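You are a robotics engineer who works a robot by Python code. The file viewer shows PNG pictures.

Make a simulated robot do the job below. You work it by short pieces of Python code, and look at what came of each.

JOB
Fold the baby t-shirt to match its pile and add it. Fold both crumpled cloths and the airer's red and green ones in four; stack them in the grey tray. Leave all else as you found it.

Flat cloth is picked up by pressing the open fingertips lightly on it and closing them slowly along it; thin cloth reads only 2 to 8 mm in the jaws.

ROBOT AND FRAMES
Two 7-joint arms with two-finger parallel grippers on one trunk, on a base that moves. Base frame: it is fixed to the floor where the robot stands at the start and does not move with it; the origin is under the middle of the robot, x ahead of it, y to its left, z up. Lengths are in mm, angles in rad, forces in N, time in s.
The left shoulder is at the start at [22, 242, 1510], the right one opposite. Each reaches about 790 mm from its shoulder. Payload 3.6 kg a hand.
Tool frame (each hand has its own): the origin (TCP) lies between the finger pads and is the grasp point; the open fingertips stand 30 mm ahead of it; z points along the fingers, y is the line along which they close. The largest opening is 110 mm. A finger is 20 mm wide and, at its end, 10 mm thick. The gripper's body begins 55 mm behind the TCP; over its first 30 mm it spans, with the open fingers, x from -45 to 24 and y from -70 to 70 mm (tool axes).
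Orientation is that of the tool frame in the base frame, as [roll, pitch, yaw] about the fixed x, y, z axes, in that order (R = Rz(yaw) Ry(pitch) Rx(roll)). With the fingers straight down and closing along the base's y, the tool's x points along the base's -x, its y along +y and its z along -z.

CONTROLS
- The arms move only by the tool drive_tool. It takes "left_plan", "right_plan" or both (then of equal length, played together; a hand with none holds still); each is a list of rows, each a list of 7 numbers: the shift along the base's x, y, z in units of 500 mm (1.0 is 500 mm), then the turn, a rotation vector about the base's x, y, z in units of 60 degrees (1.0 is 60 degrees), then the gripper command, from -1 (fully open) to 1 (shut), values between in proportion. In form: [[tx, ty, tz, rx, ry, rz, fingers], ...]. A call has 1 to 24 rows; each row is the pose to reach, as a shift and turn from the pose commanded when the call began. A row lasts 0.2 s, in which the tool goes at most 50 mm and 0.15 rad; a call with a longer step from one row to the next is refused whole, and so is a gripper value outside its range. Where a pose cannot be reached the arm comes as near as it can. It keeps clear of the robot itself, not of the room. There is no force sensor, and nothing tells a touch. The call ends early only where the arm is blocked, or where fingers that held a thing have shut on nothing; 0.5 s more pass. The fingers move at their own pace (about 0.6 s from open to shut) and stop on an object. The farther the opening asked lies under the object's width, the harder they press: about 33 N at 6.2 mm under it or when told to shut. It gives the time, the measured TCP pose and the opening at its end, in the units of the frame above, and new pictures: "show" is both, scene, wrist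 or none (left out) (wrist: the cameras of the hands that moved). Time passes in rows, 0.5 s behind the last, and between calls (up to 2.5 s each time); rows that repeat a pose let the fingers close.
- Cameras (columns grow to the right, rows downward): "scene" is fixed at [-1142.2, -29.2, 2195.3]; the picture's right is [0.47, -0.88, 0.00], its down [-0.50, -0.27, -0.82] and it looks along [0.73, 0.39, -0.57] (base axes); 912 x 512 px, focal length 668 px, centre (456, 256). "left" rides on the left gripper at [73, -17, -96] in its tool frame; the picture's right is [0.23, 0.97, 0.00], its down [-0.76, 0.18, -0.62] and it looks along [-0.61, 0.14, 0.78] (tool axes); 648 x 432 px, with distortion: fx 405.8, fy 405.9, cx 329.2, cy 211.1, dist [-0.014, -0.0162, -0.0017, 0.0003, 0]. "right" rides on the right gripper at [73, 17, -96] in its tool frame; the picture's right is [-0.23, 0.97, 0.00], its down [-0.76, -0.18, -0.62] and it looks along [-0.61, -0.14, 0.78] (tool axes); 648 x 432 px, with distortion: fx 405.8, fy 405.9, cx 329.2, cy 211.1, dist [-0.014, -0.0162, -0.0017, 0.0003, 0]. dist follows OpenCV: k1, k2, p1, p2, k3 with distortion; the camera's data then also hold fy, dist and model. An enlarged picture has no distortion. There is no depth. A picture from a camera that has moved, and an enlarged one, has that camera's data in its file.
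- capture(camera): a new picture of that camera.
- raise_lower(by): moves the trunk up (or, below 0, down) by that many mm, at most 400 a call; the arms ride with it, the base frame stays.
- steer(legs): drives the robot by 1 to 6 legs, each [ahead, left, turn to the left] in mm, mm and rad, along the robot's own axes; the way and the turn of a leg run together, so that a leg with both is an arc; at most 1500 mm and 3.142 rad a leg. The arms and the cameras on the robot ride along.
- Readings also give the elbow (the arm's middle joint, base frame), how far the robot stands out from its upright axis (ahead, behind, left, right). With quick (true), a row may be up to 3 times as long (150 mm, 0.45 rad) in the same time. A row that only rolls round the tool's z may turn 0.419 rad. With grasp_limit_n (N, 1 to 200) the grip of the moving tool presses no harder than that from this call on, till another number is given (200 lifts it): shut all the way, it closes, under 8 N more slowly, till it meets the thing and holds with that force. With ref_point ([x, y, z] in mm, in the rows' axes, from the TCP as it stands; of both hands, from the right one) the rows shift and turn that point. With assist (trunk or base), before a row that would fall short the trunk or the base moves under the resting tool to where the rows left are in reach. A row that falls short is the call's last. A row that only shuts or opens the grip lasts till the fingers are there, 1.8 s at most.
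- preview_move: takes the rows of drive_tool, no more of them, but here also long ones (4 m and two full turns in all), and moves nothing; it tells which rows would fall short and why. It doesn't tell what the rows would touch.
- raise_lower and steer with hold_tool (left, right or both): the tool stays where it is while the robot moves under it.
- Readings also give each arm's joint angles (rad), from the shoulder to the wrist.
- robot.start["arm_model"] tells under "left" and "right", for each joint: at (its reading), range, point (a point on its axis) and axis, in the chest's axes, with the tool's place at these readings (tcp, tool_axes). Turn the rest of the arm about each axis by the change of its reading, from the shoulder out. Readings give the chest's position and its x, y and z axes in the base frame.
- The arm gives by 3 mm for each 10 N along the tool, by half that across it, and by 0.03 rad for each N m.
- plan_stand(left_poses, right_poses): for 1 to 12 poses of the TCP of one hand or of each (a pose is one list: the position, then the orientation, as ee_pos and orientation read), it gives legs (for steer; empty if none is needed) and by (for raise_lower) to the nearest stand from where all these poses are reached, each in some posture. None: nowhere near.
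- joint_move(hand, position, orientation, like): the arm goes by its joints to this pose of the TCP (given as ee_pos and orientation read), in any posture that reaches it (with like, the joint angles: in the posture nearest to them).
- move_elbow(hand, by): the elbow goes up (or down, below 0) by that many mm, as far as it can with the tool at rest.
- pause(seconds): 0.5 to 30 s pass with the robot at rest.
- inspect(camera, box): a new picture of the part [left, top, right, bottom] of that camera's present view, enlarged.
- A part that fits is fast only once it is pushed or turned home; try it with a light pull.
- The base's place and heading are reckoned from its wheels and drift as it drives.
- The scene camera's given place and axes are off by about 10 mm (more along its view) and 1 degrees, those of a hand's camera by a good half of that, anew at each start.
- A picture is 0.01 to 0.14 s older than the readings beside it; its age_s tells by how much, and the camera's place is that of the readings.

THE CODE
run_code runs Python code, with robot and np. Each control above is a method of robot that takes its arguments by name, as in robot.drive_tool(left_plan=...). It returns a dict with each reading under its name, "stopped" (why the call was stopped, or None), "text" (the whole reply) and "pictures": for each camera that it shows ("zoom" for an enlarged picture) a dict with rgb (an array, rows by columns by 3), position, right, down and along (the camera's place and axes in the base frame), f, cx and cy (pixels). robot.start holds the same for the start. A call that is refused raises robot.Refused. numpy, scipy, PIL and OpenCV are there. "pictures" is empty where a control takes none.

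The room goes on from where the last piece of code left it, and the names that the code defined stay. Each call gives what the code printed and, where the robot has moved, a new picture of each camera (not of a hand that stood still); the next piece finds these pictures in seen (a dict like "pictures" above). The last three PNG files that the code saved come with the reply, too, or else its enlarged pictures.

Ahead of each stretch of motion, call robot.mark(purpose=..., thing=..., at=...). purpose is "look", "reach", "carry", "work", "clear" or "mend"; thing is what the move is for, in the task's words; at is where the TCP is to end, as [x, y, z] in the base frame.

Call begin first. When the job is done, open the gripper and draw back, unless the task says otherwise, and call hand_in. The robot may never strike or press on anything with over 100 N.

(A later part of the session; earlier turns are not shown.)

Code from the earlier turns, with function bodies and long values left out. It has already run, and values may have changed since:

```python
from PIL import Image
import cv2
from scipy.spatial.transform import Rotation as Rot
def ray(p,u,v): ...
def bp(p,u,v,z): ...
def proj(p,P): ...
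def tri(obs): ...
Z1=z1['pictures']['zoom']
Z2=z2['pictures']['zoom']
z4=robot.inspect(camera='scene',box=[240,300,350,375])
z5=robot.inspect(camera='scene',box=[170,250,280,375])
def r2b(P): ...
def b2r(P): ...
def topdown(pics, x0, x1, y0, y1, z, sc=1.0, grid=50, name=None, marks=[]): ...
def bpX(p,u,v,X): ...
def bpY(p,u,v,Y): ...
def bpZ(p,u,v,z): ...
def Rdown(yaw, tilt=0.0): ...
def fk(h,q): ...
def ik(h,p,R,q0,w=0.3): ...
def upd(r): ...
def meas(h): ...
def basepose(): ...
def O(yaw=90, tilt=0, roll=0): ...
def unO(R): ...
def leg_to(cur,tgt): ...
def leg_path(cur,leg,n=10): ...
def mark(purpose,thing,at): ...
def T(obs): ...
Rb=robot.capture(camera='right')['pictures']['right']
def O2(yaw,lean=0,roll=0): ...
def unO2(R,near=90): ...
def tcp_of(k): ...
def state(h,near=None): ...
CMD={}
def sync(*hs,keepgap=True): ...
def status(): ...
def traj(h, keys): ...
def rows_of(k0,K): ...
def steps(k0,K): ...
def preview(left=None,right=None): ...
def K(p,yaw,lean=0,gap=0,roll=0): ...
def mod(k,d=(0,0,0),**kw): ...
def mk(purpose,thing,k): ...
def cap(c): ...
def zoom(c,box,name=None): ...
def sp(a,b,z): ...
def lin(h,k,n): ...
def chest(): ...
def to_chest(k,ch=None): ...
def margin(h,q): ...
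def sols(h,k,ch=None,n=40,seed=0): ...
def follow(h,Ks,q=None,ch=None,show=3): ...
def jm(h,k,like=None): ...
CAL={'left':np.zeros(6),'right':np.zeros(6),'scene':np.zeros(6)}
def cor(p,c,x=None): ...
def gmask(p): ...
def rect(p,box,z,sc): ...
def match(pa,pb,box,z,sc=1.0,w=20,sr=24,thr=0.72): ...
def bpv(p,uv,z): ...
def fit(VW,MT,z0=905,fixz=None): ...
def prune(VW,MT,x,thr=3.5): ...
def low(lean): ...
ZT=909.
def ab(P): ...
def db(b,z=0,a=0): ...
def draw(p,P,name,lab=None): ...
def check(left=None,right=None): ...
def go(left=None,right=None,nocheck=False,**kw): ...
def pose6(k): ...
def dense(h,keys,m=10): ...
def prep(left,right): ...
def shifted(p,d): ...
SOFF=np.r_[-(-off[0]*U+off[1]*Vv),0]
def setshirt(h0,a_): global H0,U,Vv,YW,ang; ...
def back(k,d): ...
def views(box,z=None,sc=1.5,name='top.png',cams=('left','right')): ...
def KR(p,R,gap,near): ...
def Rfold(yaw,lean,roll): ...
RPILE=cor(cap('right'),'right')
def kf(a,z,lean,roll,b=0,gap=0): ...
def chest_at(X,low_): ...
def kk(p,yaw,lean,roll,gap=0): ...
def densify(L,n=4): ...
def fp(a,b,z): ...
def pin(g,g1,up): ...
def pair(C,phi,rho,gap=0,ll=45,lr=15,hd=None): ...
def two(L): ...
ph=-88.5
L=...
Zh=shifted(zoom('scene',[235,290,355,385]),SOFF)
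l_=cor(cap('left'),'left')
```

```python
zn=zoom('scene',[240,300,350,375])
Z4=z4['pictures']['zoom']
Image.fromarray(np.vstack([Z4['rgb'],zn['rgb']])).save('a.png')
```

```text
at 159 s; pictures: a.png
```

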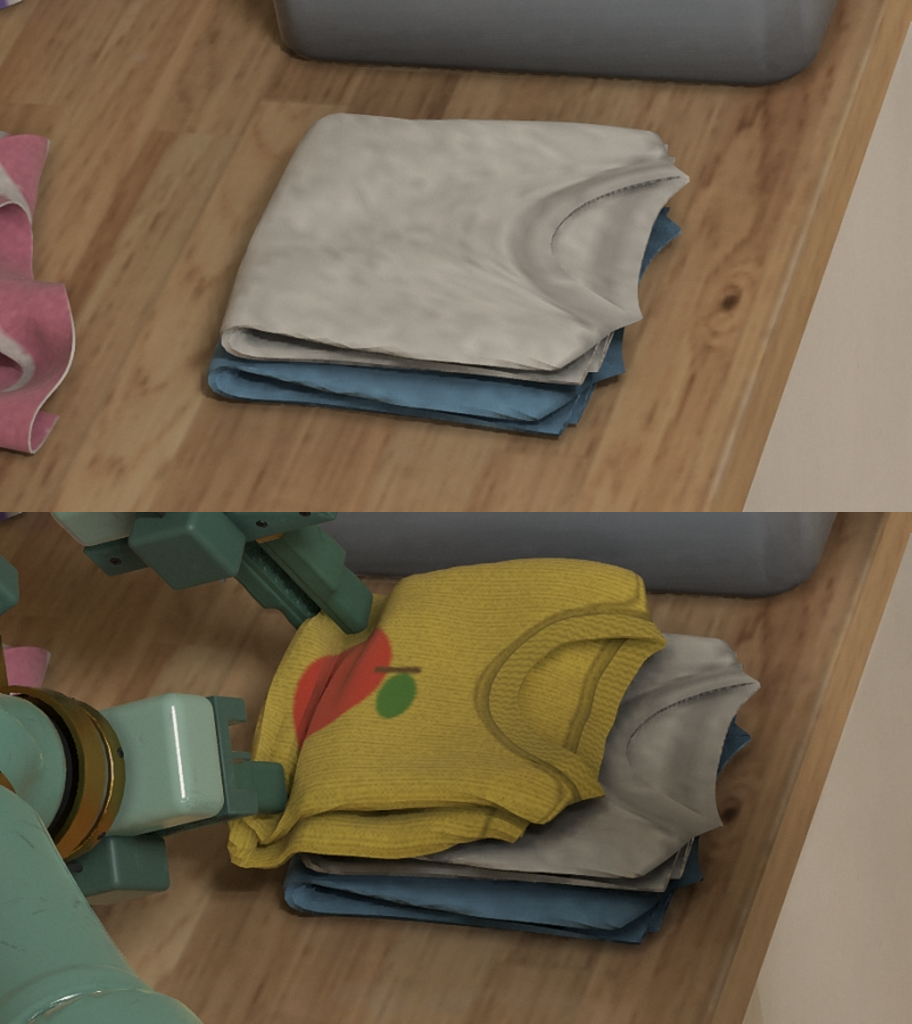

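```python
L=[(2,pair((330,1101,70),ph,-17)),(4,pair((331,1075,170),ph,-6)),(3,pair((332,1020,208),ph,0)),(4,pair((333,915,205),ph,0))]
mk('mend','baby t-shirt',L[-1][1][1])
go(*two(L))
zn=zoom('scene',[240,285,360,385],'a.png')
P=views((200,480,860,1160),z=ZT+28,sc=2.5)
```

```text
t 161.8 stopped None base [ 88.8 552.7  90.3] chest [  87.9  618.  1153.8]
  left tip [ 278.5  914.  1115.6    1.6   45.2   -0.1    6.8] err [ 1.4  0.4 -0.6  0.1  0.2 -0.1] elbow [-164.6  934.4 1241.9] q [2.03, 0.12, -1.44, 1.85, -1.72, 1.02, 0.0]
  right tip [ 390.6  916.6 1111.3    1.6   14.9    0.1    6.8] err [ 1.7  0.1 -0.5  0.1 -0.1  0.1] elbow [ 578.   761.3 1295.9] q [2.69, 1.01, -2.02, 2.2, -1.96, 2.33, 1.76]
at 164 s; pictures: scene, right, left, a.png, top.png
```

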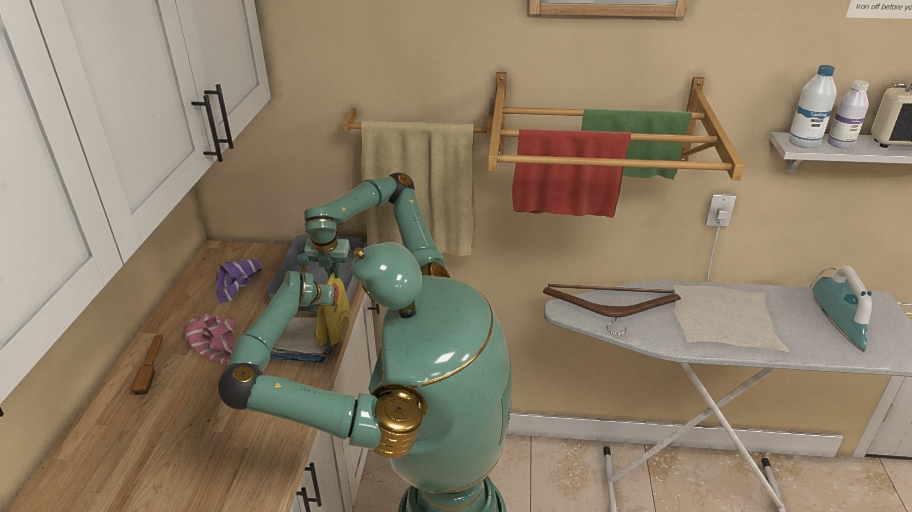

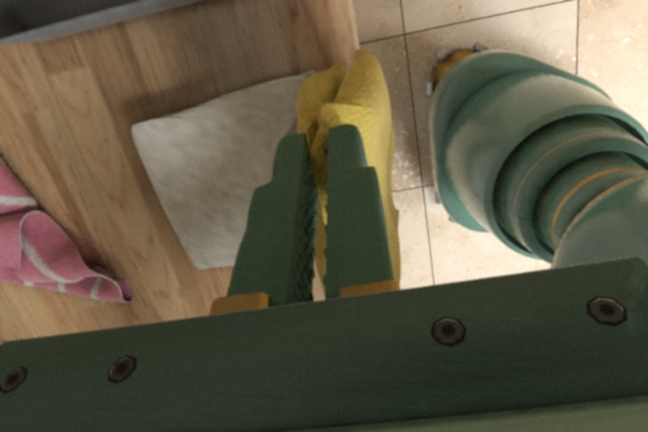

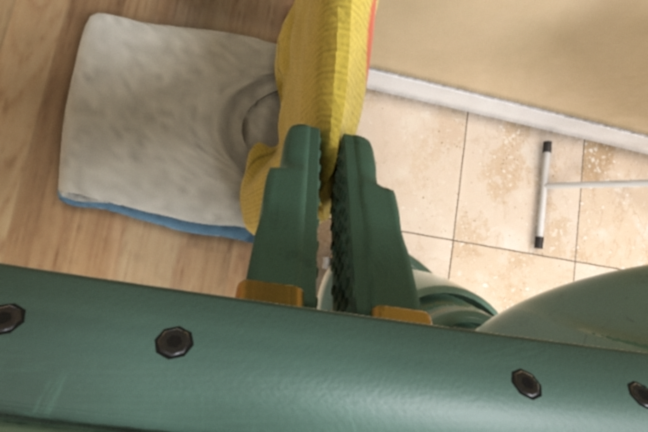

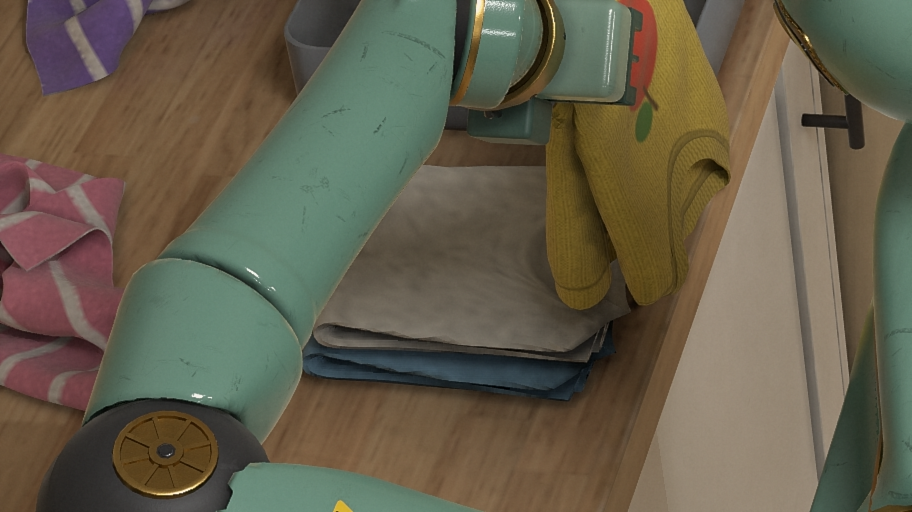

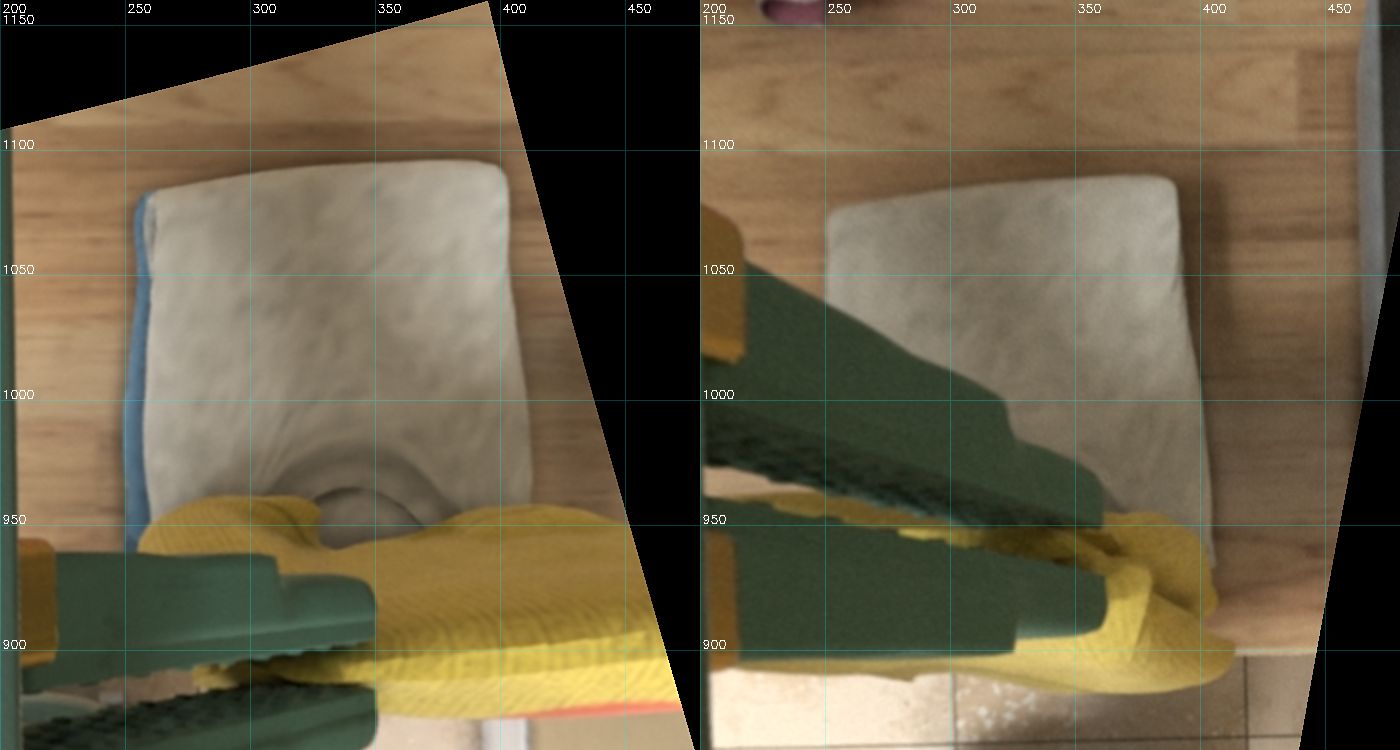

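```python
ph=-86.5
L=[(2,pair((338,922,188),ph,0)),(2,pair((337,950,174),ph,-3)),(3,pair((335,992,150),ph,-8)),(3,pair((333,1030,116),ph,-14)),(3,pair((332,1056,80),ph,-20)),(3,pair((331,1068,55),ph,-24))]
mk('carry','baby t-shirt',L[-1][1][1])
go(*two(L))
zn=zoom('scene',[240,300,350,375],'a.png')
```

```text
t 168.1 stopped None base [ 88.9 552.6  90.3] chest [  87.7  617.  1154.2]
  left tip [ 276.4 1064.1  966.8   25.7   40.4  -32.3    6.8] err [ 1.3 -0.5  0.6  0.1  0.2 -0.1] elbow [-113.8  943.2 1111.3] q [1.61, -0.04, -1.47, 1.0, -1.36, 1.25, -0.85]
  right tip [ 388.3 1071.2  962.3    9.6   13.6  -24.5    6.8] err [ 1.5 -0.2  0.5 -0.1 -0.1  0.2] elbow [ 463.   909.4 1232.9] q [2.1, 0.52, -2.19, 1.28, -1.91, 2.17, 1.3]
at 168 s; pictures: scene, right, left, a.png
```

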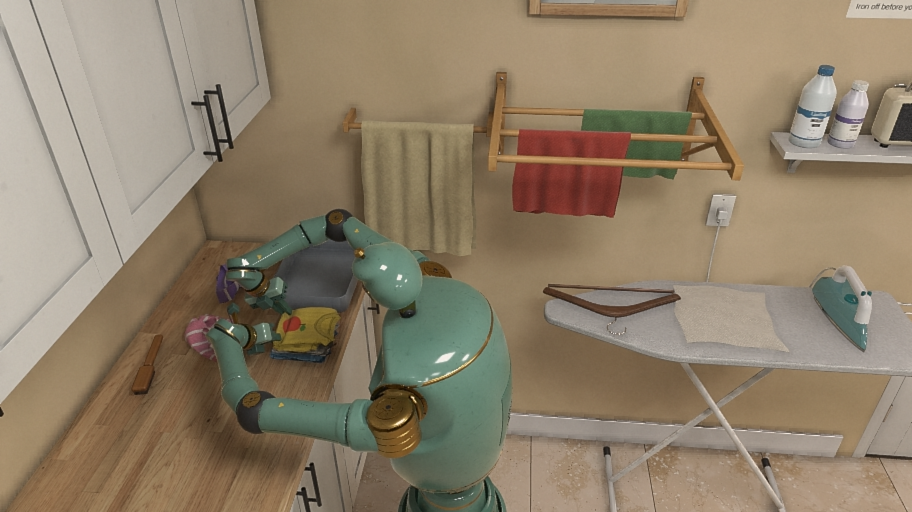

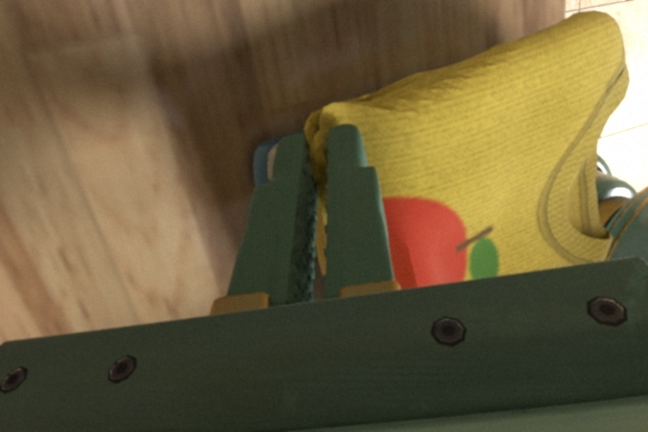

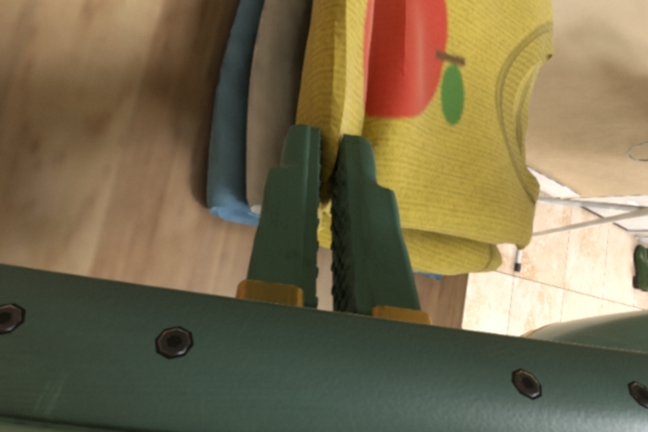

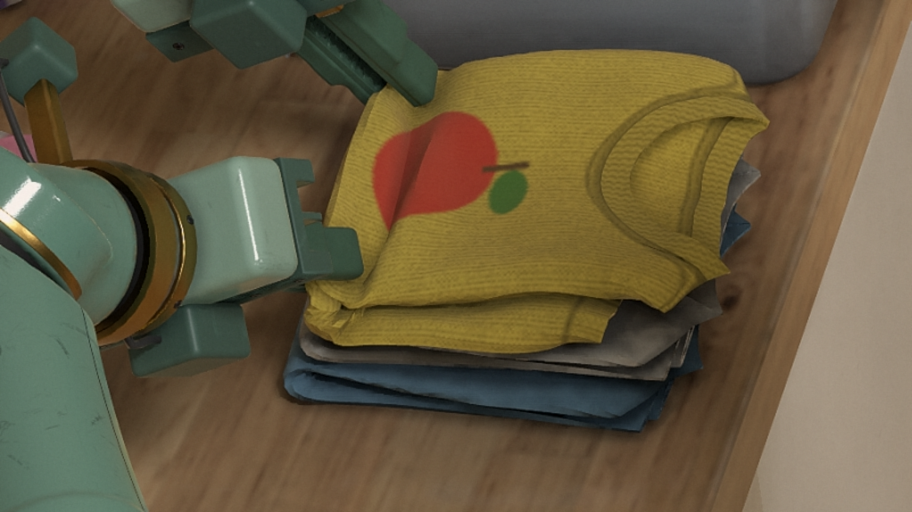

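```python
l0=CMD['left'].copy();r0=CMD['right'].copy()
hl=K([150,1200,ZT+230],70,30,40);hr=K([380,1230,ZT+230],90,35,40)
kl=[(2,mod(l0,(0,1,1),gap=22)),(3,mod(back(l0,35),(0,0,12),gap=26)),(9,hl)]
kr=[(2,mod(r0,(0,1,1),gap=22)),(3,mod(back(r0,35),(0,0,5),gap=26)),(9,hr)]
mk('clear','baby t-shirt',hr)
go(kl,kr)
zoom('scene',[240,300,350,375],'a.png')
```

```text
t 177.9 stopped None base [ 88.9 552.6  90.3] chest [  87.9  617.7 1154.1]
  left tip [ 152.4 1199.8 1138.6   69.8   29.9    0.2   38.7] err [ 2.4 -0.2 -0.4 -0.2 -0.1  0.2] elbow [-104.5  912.4 1288.8] q [2.23, -0.07, -1.8, 0.93, -1.77, 1.47, 0.22]
  right tip [ 381.3 1230.4 1137.5   89.7   34.9    0.2   40.3] err [ 1.3  0.4 -1.5 -0.3 -0.1  0.2] elbow [ 519.7  853.7 1275.1] q [2.32, 0.75, -1.93, 1.39, -1.94, 1.4, 0.26]
at 178 s; pictures: scene, right, left, a.png
```

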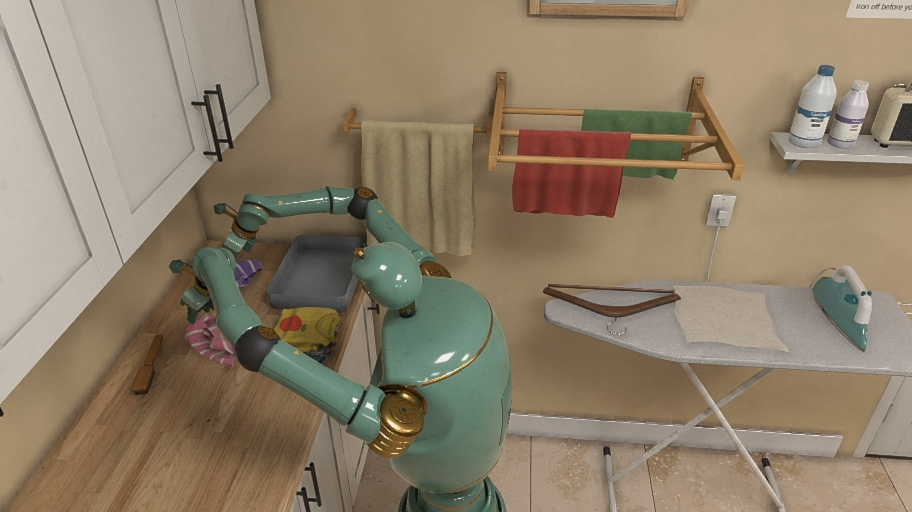

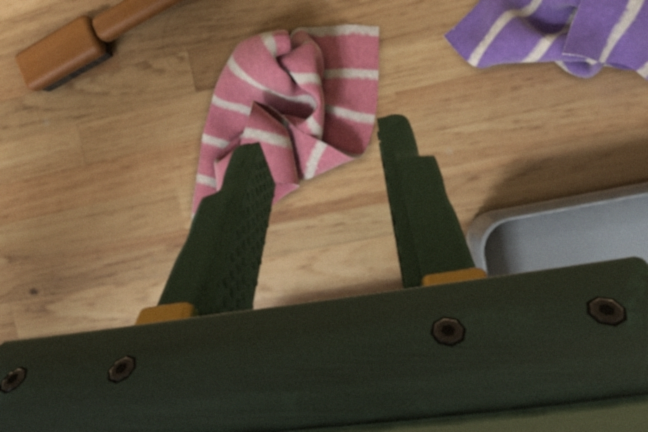

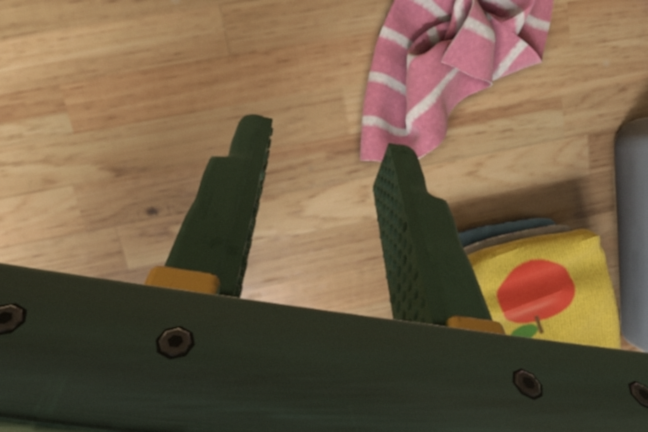

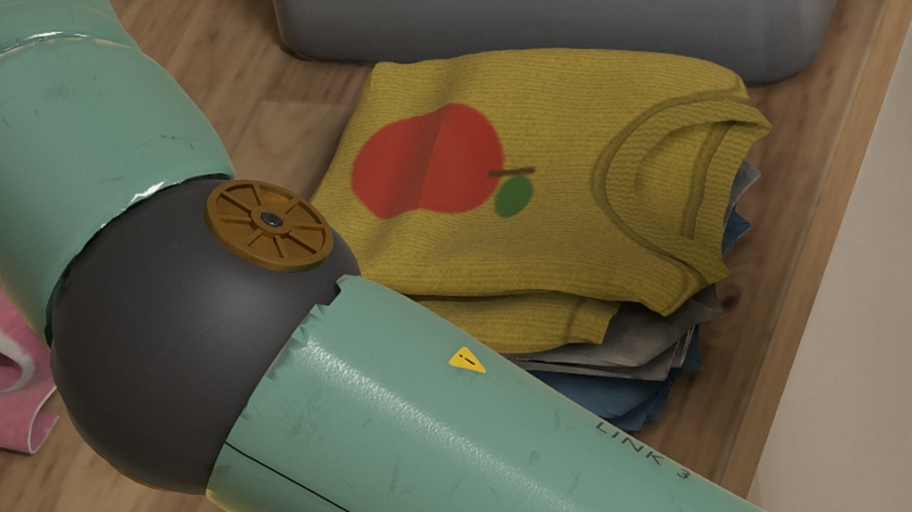

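```python
sync()
zr_=cor(zoom('right',[160,10,420,220],'a.png'),'right');zl_=cor(zoom('left',[330,0,590,175],'b.png'),'left')
PUR=cor(zoom('right',[430,0,648,110]),'right')
```

```text
at 178 s; pictures: a.png, b.png
```

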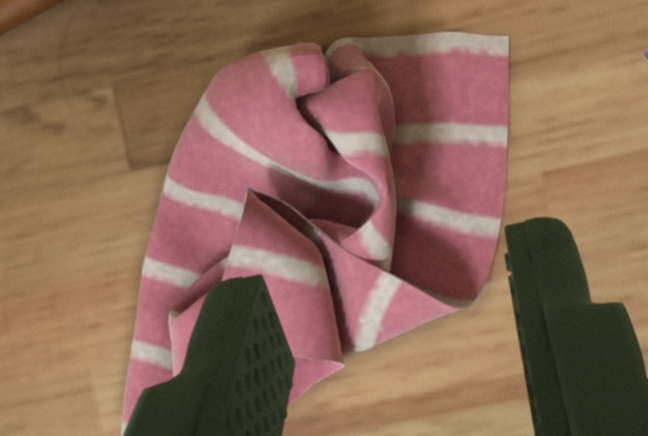

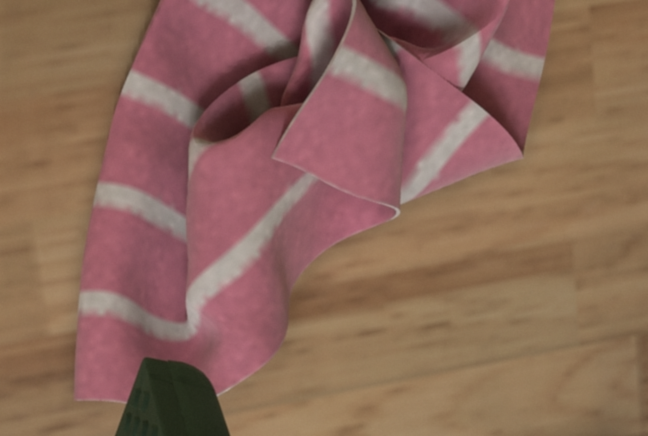

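```python
Z5=shifted(z5['pictures']['zoom'],SOFF)
pts={'A':[(zr_,509,36),(Z5,499,287)],'B':[(zl_,274,157),(Z5,419,359)],'apex':[(zr_,248,189),(Z5,366,320)],'loop':[(zr_,344,364),(zl_,400,212),(Z5,483,328)],'fold':[(zr_,466,305),(zl_,522,157)],
'stripe end':[(zr_,230,255),(zl_,335,62)],'stripe in':[(zr_,325,275),(zl_,405,95)],'hollow':[(zr_,171,315),(zl_,193,135)],'under':[(zl_,308,180),(Z5,441,355)]}
for k,o in pts.items(): print(k,T(o))
zs_=shifted(zoom('scene',[180,305,250,370],'c.png'),SOFF)
a=topdown([zr_],180,480,1140,1400,ZT+25,2.4);b=topdown([zl_],180,480,1140,1400,ZT+25,2.4);Image.fromarray(np.hstack([a,b])).save('top.png')
Image.fromarray(cv2.resize(Z5['rgb'][240:490,270:540],None,fx=3,fy=3,interpolation=cv2.INTER_CUBIC)).save('c.png')
```

```text
A (array([ 432.8, 1304.5,  885.1]), [51.4, 51.4])
B (array([ 287.7, 1250. ,  931.7]), [6.4, 6.4])
apex (array([ 309.8, 1293.1,  949.5]), [5.9, 5.9])
loop (array([ 331.4, 1223.4,  926.4]), [2.4, 6.4, 7.3])
fold (array([ 384.3, 1241.2,  918.8]), [1.7, 1.7])
stripe end (array([ 297. , 1275.7,  955.7]), [2.0, 2.0])
stripe in (array([ 329.7, 1264.2,  938.1]), [3.3, 3.3])
hollow (array([ 256.7, 1262.2,  928.8]), [4.4, 4.4])
under (array([ 303.8, 1242.1,  921.7]), [6.0, 6.0])
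at 178 s; pictures: top.png, c.png
```

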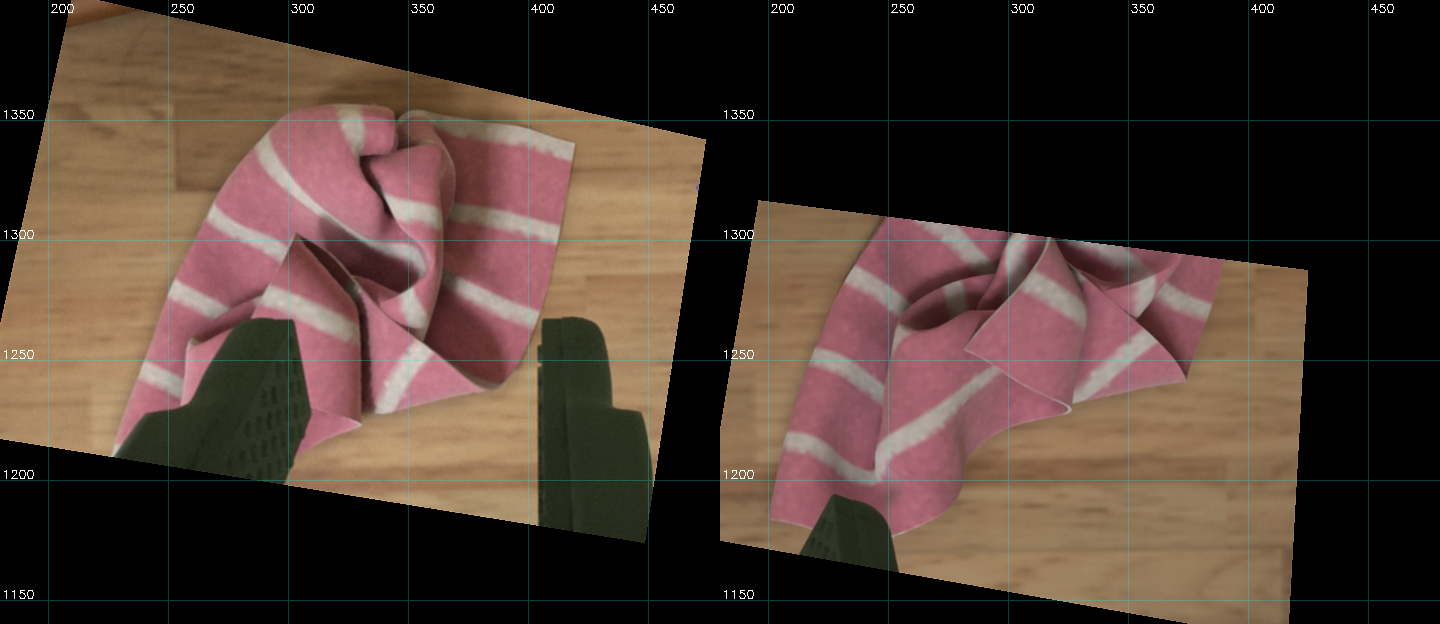

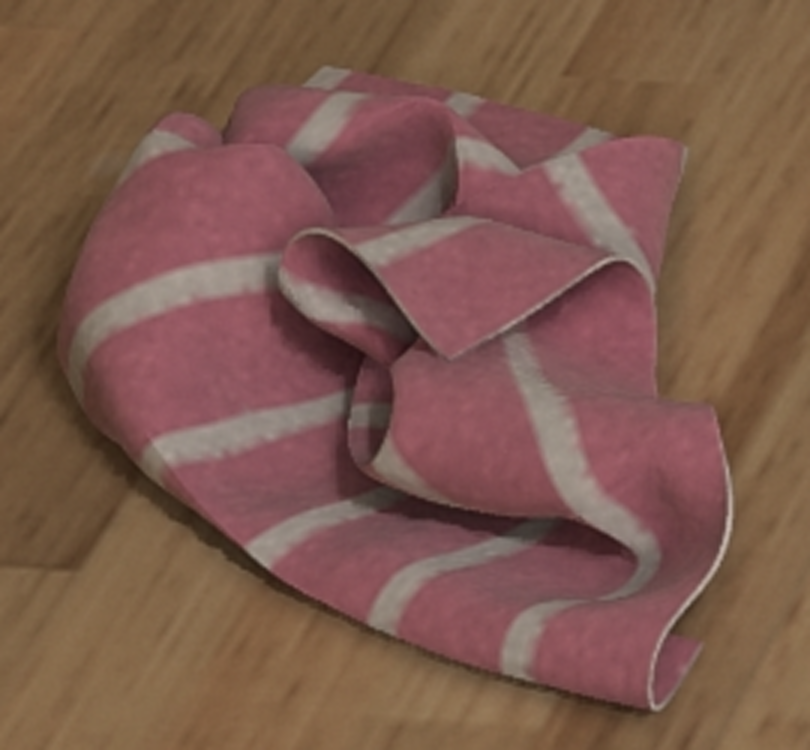

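```python
def gmask(p):
    hsv=cv2.cvtColor(np.ascontiguousarray(p['rgb']),cv2.COLOR_RGB2HSV)
    wood=((hsv[...,0]>=7)&(hsv[...,0]<=19)&(hsv[...,1]>40)&(hsv[...,2]>50)).astype(np.uint8)
    wood=cv2.morphologyEx(wood,cv2.MORPH_CLOSE,np.ones((5,5),np.uint8));return cv2.erode(wood,np.ones((9,9),np.uint8))>0
def raw(p,c):  # undo cor
    x=CAL[c];M=np.array([p['right'],p['down'],p['along']]).T@Rot.from_rotvec(x[:3]).as_matrix().T
    q=dict(p);q['right'],q['down'],q['along']=M.T;q['position']=p['position']-M@x[3:];return q
Ln=cap('left');Rn=cap('right')
SZ=[zoom('scene',b) for b in([50,380,250,512],[190,380,330,512],[110,300,260,400])]+[Z1,Z2,z5['pictures']['zoom']]
OBS=[]
for i,sz in enumerate(SZ):
    for nm,(p,c) in {'Ln':(Ln,'left'),'Rn':(Rn,'right'),'RP':(raw(RPILE,'right'),'right'),'Rb':(Rb,'right')}.items():
        m=match(cor(p,c),shifted(sz,SOFF),(-260,800,900,1470),ZT,w=18,sr=26,thr=0.62)
        if len(m)>=3:
            d=bpv(sz,m[:,2:],ZT)-bpv(cor(p,c),m[:,:2],ZT);md=np.median(d,0);k=np.linalg.norm(d-md,axis=1)<9
            if k.sum()>=3: OBS.append((nm,c,p,sz,m[k]));print(i,nm,k.sum(),len(k),md[:2],d[k].std(0)[:2],bpv(sz,m[k,2:],ZT).mean(0)[:2])
```

```text
0 Ln 106 107 [ 11.3 -28.9] [0.9 1.6] [  10.2 1210.2]
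0 Rn 90 94 [  2.5 -22.7] [1.6 1.2] [  78.7 1200.4]
0 RP 44 44 [ -0.2 -20.2] [1.2 0.7] [ 100.  1122.5]
0 Rb 249 257 [  9.4 -17.1] [2.9 3.2] [ -40.5 1319.7]
1 Ln 102 103 [ 11.2 -29. ] [0.9 1.6] [  15.5 1204.5]
1 Rn 88 92 [  2.4 -22.7] [1.7 1.2] [  80.1 1197.1]
1 RP 136 138 [ -2.2 -18.4] [1.3 2.3] [  45.  1023.4]
1 Rb 78 82 [  2.9 -19.6] [2.5 1.1] [ 106.1 1146.2]
2 Ln 53 53 [  8.6 -32.2] [0.8 1.2] [ 161.1 1176.8]
2 Rn 98 99 [  4.  -25.8] [1.2 1.5] [ 169.4 1260.4]
2 RP 33 34 [ -0.4 -21.7] [1.5 0.6] [ 148.7 1114.2]
2 Rb 130 147 [  5.4 -22.6] [2.3 2.4] [ 175.1 1245.6]
3 Ln 49 51 [  6.1 -37.1] [1.6 1.9] [ 387.8 1178.7]
3 Rn 68 74 [  3.3 -29. ] [2.3 4.1] [ 312.9 1250.2]
3 RP 12 12 [ -0.5 -23.6] [2.8 1.9] [ 250.4 1071.9]
3 Rb 67 95 [  6.2 -25.2] [3.  3.1] [ 247.9 1262. ]
4 Ln 87 88 [  9.  -31.2] [1.6 1.1] [ 137.5 1184.4]
4 Rn 142 142 [  4.  -24.5] [1.6 1.7] [ 135.8 1242.7]
4 RP 106 106 [ -0.8 -20.5] [1.3 2.6] [ 108.  1064.9]
4 Rb 398 421 [  6.2 -19.5] [4.1 3. ] [  75.3 1221.4]
5 Ln 42 42 [  6.  -37.5] [1.2 1.3] [ 417.7 1171. ]
5 Rn 64 64 [  2.  -31.8] [2.4 4.3] [ 371.6 1241.9]
5 RP 6 6 [ -0.4 -23.8] [0.5 0.5] [ 226.7 1106. ]
5 Rb 46 63 [  6.1 -26.7] [3.1 2.7] [ 280.6 1302.3]
at 178 s; pictures: 247_zoom.png, 248_zoom.png, 249_zoom.png
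```

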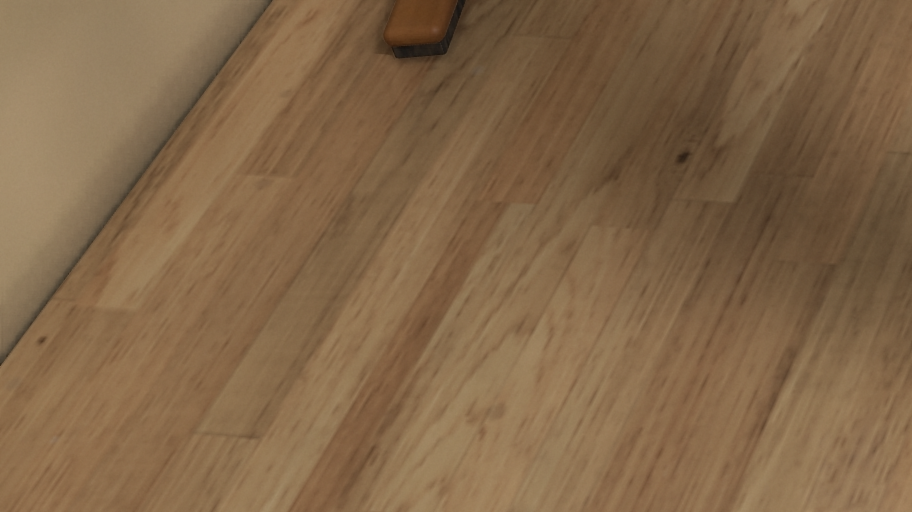

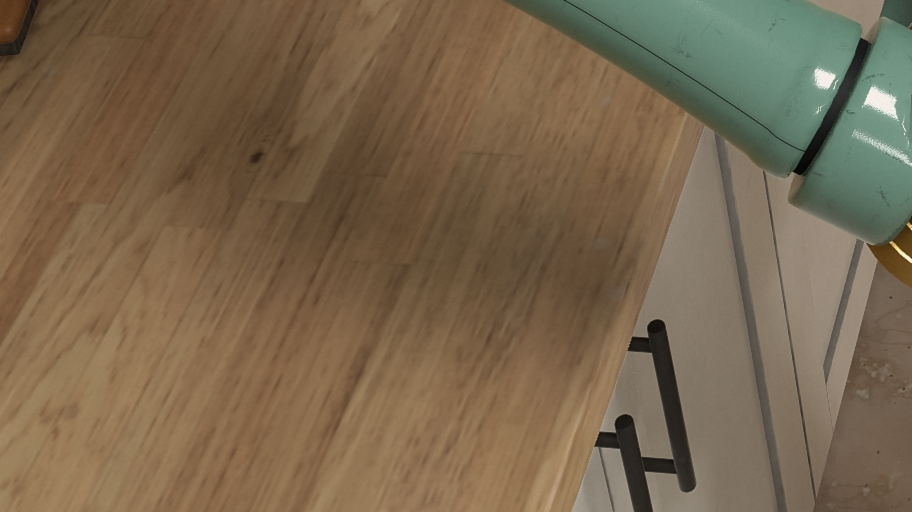

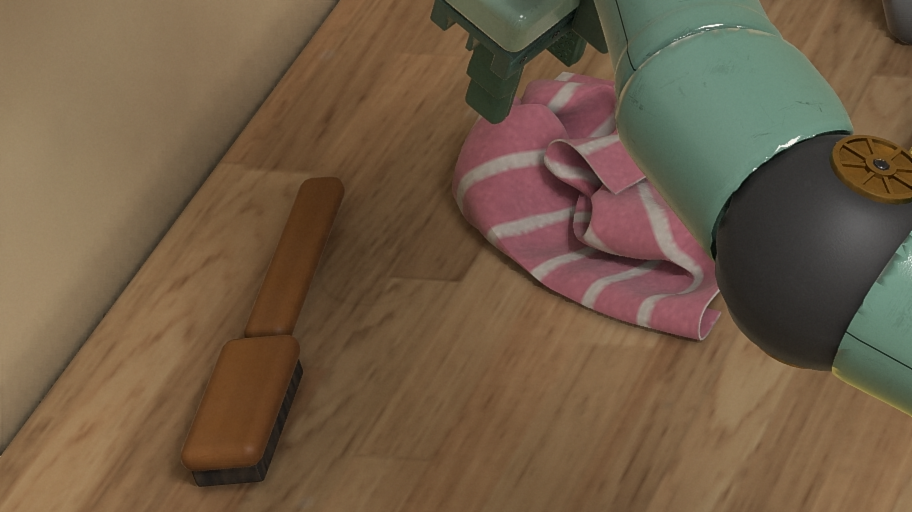

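```python
A_=[];B_=[]
for nm,c,p,sz,m in OBS:
    if nm in('Ln','Rn'):
        A_.append(bpv(sz,m[:,2:],ZT)[:,:2]);B_.append(bpv(cor(p,c),m[:,:2],ZT)[:,:2])
def rigid(A_,B_):
    ca,cb=A_.mean(0),B_.mean(0);H=(A_-ca).T@(B_-cb);t=np.arctan2(H[0,1]-H[1,0],H[0,0]+H[1,1]);M=np.array([[np.cos(t),-np.sin(t)],[np.sin(t),np.cos(t)]]);return t,cb-M@ca
ths=[rigid(a,b)[0] for a,b in zip(A_,B_) if len(a)>60];print(np.degrees(ths))
def moved(p,t,d):
    Rz=Rot.from_euler('z',t).as_matrix();q=dict(p)
    q['position']=r2b(Rz@b2r(p['position'])+np.r_[d,0])
    for k in('right','down','along'): q[k]=Rz@np.array(p[k])
    return q
ST_=np.radians(1.1);Mz=Rot.from_euler('z',ST_).as_matrix()[:2,:2]
SD=np.mean([np.mean(np.vstack([b-a@Mz.T for (a,b,o) in zip(A_,B_,[o for o in OBS if o[0] in('Ln','Rn')]) if o[0]==n]),0) for n in('Ln','Rn')],0);print(SD)
def sc(p): return moved(p,ST_,SD)
def szoom(box,name=None): return sc(zoom('scene',box,name))
MAPS=[sc(SZ[0]),sc(SZ[1]),sc(Z1),sc(Z2)]
def offset(p,box=(-260,800,900,1470),verbose=True):
    D=[]
    for mp in MAPS:
        m=match(p,mp,box,ZT,w=16,sr=22,thr=0.62)
        if len(m): D.append(bpv(p,m[:,:2],ZT)-bpv(mp,m[:,2:],ZT))
    if not D: print('no matches');return np.zeros(3)
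    D=np.vstack(D);md=np.median(D,0);k=np.linalg.norm(D-md,axis=1)<5;o=D[k].mean(0) if k.any() else md
    if verbose: print('offset',o[:2],k.sum(),len(k))
    return o
oL=offset(cor(Ln,'left'),(100,500,1100,1400));oR=offset(cor(Rn,'right'),(150,550,1100,1450))
zl2=shifted(zl_,-oL);zr2=shifted(zr_,-oR);Z5=sc(z5['pictures']['zoom'])
pts={'A':[(zr2,509,36),(Z5,377,263)],'B':[(zl2,274,157),(Z5,419,359)],'apex':[(zr2,248,189),(Z5,366,322)],'loop':[(zr2,344,364),(zl2,400,212),(Z5,483,328)],
'stripe end':[(zr2,230,255),(zl2,335,62),(Z5,394,325)],'stripe in':[(zr2,325,275),(zl2,405,95),(Z5,428,315)],'hollow':[(zr2,171,315),(zl2,193,135),(Z5,389,395)],'under':[(zl2,308,180),(Z5,441,355)]}
for k,o in pts.items(): print(k,T(o))
```

```text
[1.1 1.5 1.1 1.3 1.4 1.8 0.8 1.5 1.8]
[16.8 25.9]
offset [-1.8  3.3] 115 118
offset [ 3.7 -1.4] 103 107
A (array([ 417.6, 1350.2,  907.9]), [0.8, 0.8])
B (array([ 278.6, 1250.1,  946.2]), [0.6, 0.6])
apex (array([ 304.8, 1299.2,  952. ]), [0.5, 0.5])
loop (array([ 326.9, 1225.7,  935.2]), [0.9, 0.6, 1.0])
stripe end (array([ 295.6, 1273.4,  960.4]), [0.9, 0.8, 0.9])
stripe in (array([ 327.2, 1263.2,  943.7]), [1.5, 1.0, 1.9])
hollow (array([ 255.1, 1261.7,  934. ]), [3.1, 1.5, 2.8])
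under (array([ 293.1, 1242. ,  938. ]), [0.8, 0.8])
at 178 s; pictures: none, as the robot has not moved
```

```python
def dirv(a): return np.array([np.cos(np.radians(a)),np.sin(np.radians(a)),0.])
def edge_grasp(corner,along,inward,z,lean,gap,out=6,s=14,tilt=3,flip=False):
    # corner: xy; along: direction (deg) of the edge from the corner; inward: +1 if the cloth lies left of it
    e=dirv(along);n=dirv(along+90)*inward;yaw=along+(180 if flip else 0)
    c=np.r_[corner[:2],z+low(lean)]+s*e+(gap/2-out)*n+10*np.cos(np.radians(lean))*np.sign(lean)*dirv(yaw)
    side=np.sign(n@dirv(yaw+90))   # +1: the cloth is to the left of yaw
    return kk(c,yaw,lean,side*tilt,gap),n
mark('reach','pink crumpled cloth',[290,1260,990])
r=upd(robot.steer(legs=[leg_to(basepose(),(150,553,90))]));sync()
gl,nl=edge_grasp(np.array([278.6,1250])+oL[:2],54,-1,941,50,30,out=8,s=15,tilt=0)
gr,nr=edge_grasp(np.array([417.6,1350])+oR[:2],-101,-1,ZT-2,40,26,flip=True)
print(gl,gr)
kl=[(8,mod(gl,(0,0,42)))];kr=[(8,mod(gr,(0,0,50)))]
print(check(kl+[(3,gl)],kr+[(3,gr)]))
go(kl,kr)
```

```text
[ 295.1 1266.5  948.7   54.    50.     0.    30. ] [ 413.2 1343.7  913.4   76.5   39.9    3.9   26. ]
every row is in reach
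t 182.2 stopped None base [151.8 551.8  90.2] chest [ 150.4  617.8 1153.9]
  left tip [ 294.8 1266.6  989.9   53.9   49.9    0.2   29.6] err [-0.3  0.1 -0.8 -0.1 -0.1  0.2] elbow [ -22.4  941.  1163. ] q [1.81, -0.13, -1.78, 0.85, -2.01, 0.75, 0.38]
  right tip [ 413.7 1344.5  964.1   76.5   39.7    4.    26.3] err [ 0.5  0.8  0.6 -0.  -0.2  0.1] elbow [ 492.8  933.4 1170. ] q [1.84, 0.42, -1.87, 0.89, -2.08, 1.01, 0.59]
at 182 s; pictures: scene, right, left
```

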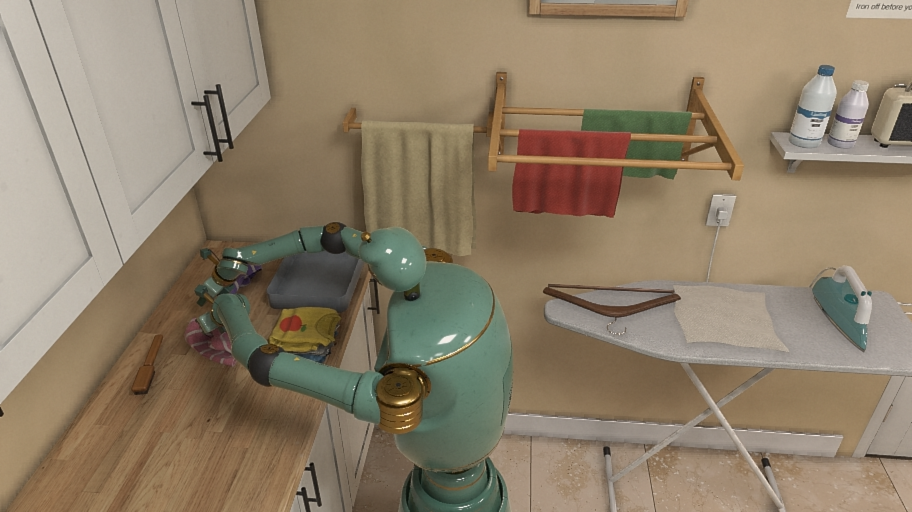

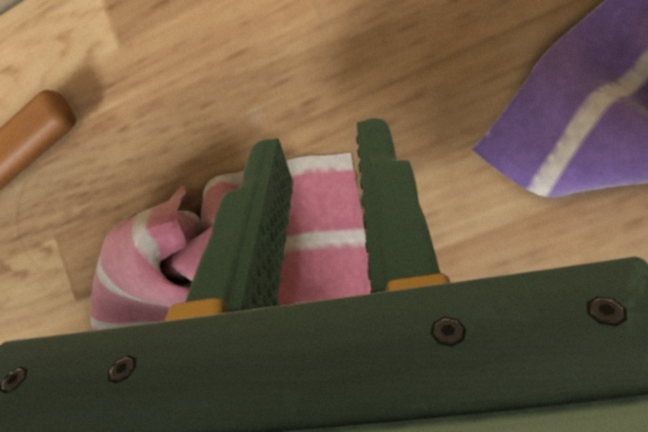

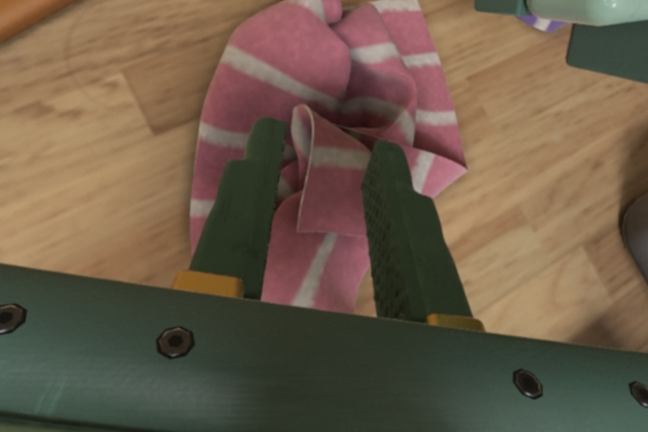

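```python
l_=cor(cap('left'),'left');r_=cor(cap('right'),'right')
Bp=bpZ(l_,298,232,946);Bs=bpZ(l_,311,150,960);Ap=bpZ(r_,352,153,ZT);As=bpZ(r_,365,240,ZT)
def hd(a,b): return np.degrees(np.arctan2(b[1]-a[1],b[0]-a[0]))
print(Bp,hd(Bp,Bs),Ap,hd(Ap,As))
gl,nl=edge_grasp(Bp,hd(Bp,Bs),-1,941,50,30,out=8,s=15,tilt=0)
gr,nr=edge_grasp(Ap,hd(Ap,As),-1,ZT-2,40,26,flip=True)
print(gl,gr)
l1_=mod(gl,2*nl,gap=0);r1_=mod(gr,8*nr+[0,0,-.6],gap=0)
mk('reach','pink crumpled cloth',gl)
go([(5,gl),(6,l1_),(2,mod(l1_,(0,.5,.4))),(3,mod(l1_,(0,-3,30)))],[(5,gr),(6,r1_),(2,mod(r1_,(0,-.5,.4))),(3,mod(r1_,(0,-3,35)))])
```

```text
[ 278.2 1252.4  946. ] 55.33512129007558 [ 420.3 1349.3  909. ] -101.52384297344427
[ 296.2 1266.   948.7   55.3   50.     0.    30. ] [ 412.2 1344.5  913.4   76.    39.9    3.9   26. ]
t 186.9 stopped None base [151.8 551.8  90.2] chest [ 150.5  617.7 1153.9]
  left tip [ 298.5 1261.7  978.5   55.3   49.7   -0.     1.8] err [ 0.6 -0.2 -0.2 -0.1 -0.3 -0. ] elbow [ -19.3  941.1 1158. ] q [1.8, -0.14, -1.8, 0.86, -2.06, 0.75, 0.46]
  right tip [ 405.2 1342.9  948.8   75.8   40.1    3.9    1.8] err [ 0.9 -0.2  1.  -0.1  0.2  0. ] elbow [ 489.2  935.1 1161.9] q [1.82, 0.41, -1.88, 0.9, -2.12, 1.0, 0.66]
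at 187 s; pictures: scene, right, left
```

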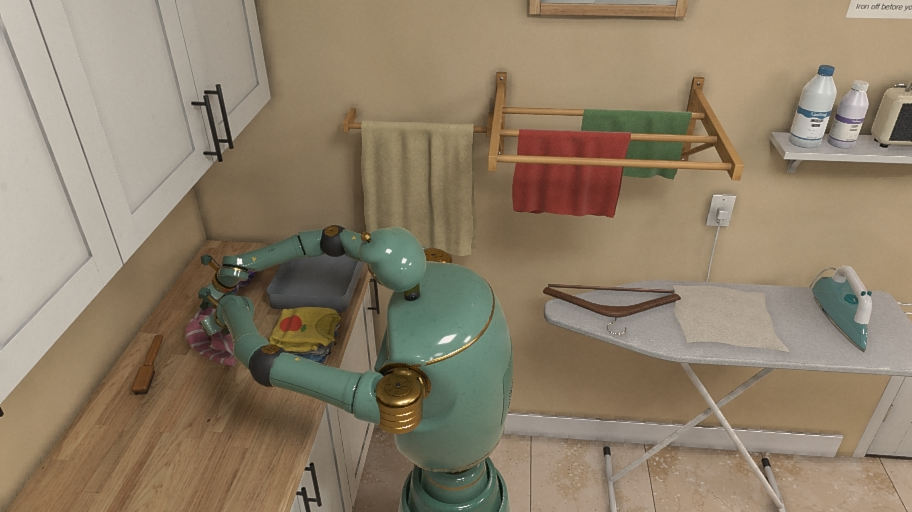

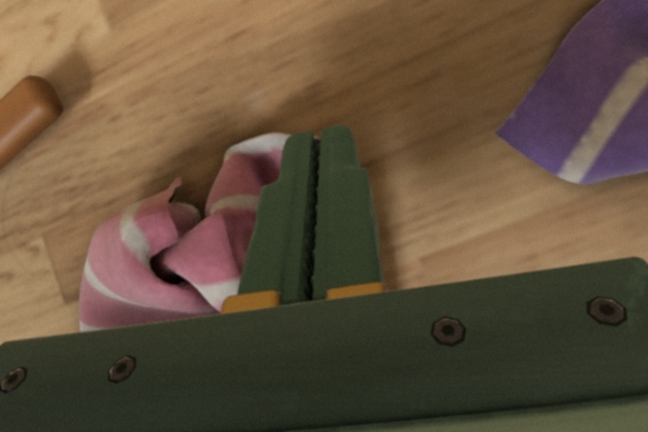

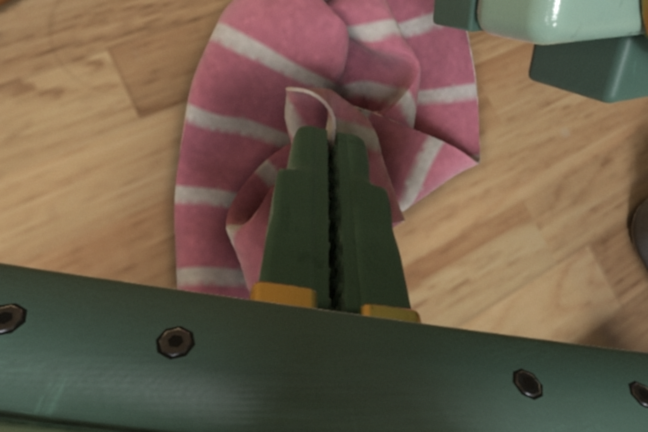

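```python
kl=[(5,kk([210,1210,1080],40,50,0)),(5,kk([70,1140,1185],15,50,0)),(4,kk([-5,1095,1225],0,50,0))]
kr=[(5,kk([350,1275,1075],55,40,0)),(5,kk([260,1170,1185],20,40,0)),(4,kk([205,1095,1225],0,40,0))]
mk('work','pink crumpled cloth',kr[-1][1])
go(kl,kr)
Zh=szoom([130,230,330,450],'a.png')
```

```text
Traceback (most recent call last):
  File "code82", line 5, in <module>
    go(kl,kr)
    ~~^^^^^^^
  File "code33", line 10, in go
    if 'every row is in reach' not in t: raise RuntimeError('not run: '+t)
                                         ^^^^^^^^^^^^^^^^^^^^^^^^^^^^^^^^^
RuntimeError: not run: right hand would fall short: row 13, 14 (row 13: joint 2, 6 at its end (1 is at the shoulder); short by 24.0 mm and 0.087 rad; no clear posture reaches the last pose from here; it does with the base 100.0 mm ahead and 0.0 to the left; it does with the tool turned by [0.367, 0.157, 0.332] rad about the base axes; with assist the robot looks for a place from which the rows are in reach)
at 187 s; pictures: scene
```

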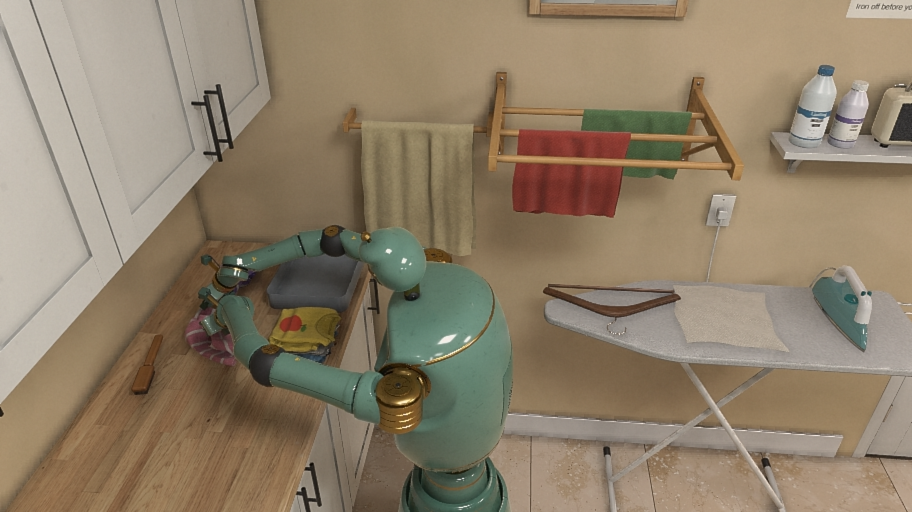

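```python
def worst(h,L,q=None,ch=None):
    res=follow(h,densify(L,3),q=q,ch=ch,show=0);return round(max(r[1] for r in res)),round(min(margin(h,r[0]).min() for r in res),2),max(r[2][3][0] for r in res).round()
for yaw,lean in((0,25),(0,15),(0,5),(20,30),(30,40),(15,20)):
    L=[CMD['right'],kk([260,1170,1185],yaw+20,lean,0),kk([235,1095,1225],yaw,lean,0),kk([235,1020,1200],yaw,lean,0),kk([235,1170,1050],yaw,lean,0),kk([235,1040,925],yaw,lean,15)]
    print(yaw,lean,worst('right',L))
for yaw,lean in((0,50),(0,35),(0,25)):
    L=[CMD['left'],kk([70,1140,1185],yaw+15,lean,0),kk([-30,1095,1225],yaw,lean,0),kk([-30,1020,1200],yaw,lean,0),kk([-30,1170,1050],yaw,lean,0),kk([-30,1040,925],yaw,lean,20)]
    print('L',yaw,lean,worst('left',L))
```

```text
0 25 (0, np.float64(0.14), np.float64(487.0))
0 15 (0, np.float64(0.26), np.float64(487.0))
0 5 (1, np.float64(0.24), np.float64(499.0))
20 30 (0, np.float64(0.29), np.float64(487.0))
30 40 (0, np.float64(0.29), np.float64(488.0))
15 20 (0, np.float64(0.34), np.float64(487.0))
L 0 50 (0, np.float64(0.26), np.float64(-20.0))
L 0 35 (0, np.float64(0.26), np.float64(-20.0))
L 0 25 (0, np.float64(0.26), np.float64(-20.0))
at 187 s; pictures: none, as the robot has not moved
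```

```python
kl=[(5,kk([210,1210,1080],40,42,0)),(5,kk([75,1140,1185],15,32,0)),(4,kk([5,1085,1225],0,28,0))]
kr=[(5,kk([350,1275,1075],58,36,0)),(5,kk([265,1170,1185],26,28,0)),(4,kk([215,1085,1225],8,24,0))]
mk('work','pink crumpled cloth',kr[-1][1])
go(kl,kr)
Zh=szoom([130,230,330,450],'a.png')
```

```text
t 190.2 stopped None base [151.8 551.8  90.2] chest [ 150.1  617.6 1154. ]
  left tip [   5.1 1084.7 1225.2   -0.3   28.2    0.3    1.8] err [ 0.1 -0.3  0.2 -0.3  0.2  0.3] elbow [-245.3  862.5 1303. ] q [2.35, 0.61, -1.68, 1.24, -1.44, 1.97, -1.45]
  right tip [ 216.  1084.7 1225.5    8.3   24.2   -0.     1.8] err [ 1.  -0.3  0.5  0.3  0.2 -0. ] elbow [ 312.1  859.5 1355.9] q [2.55, -0.18, -2.18, 0.77, -1.94, 2.57, 1.05]
at 191 s; pictures: scene, right, left, a.png
```

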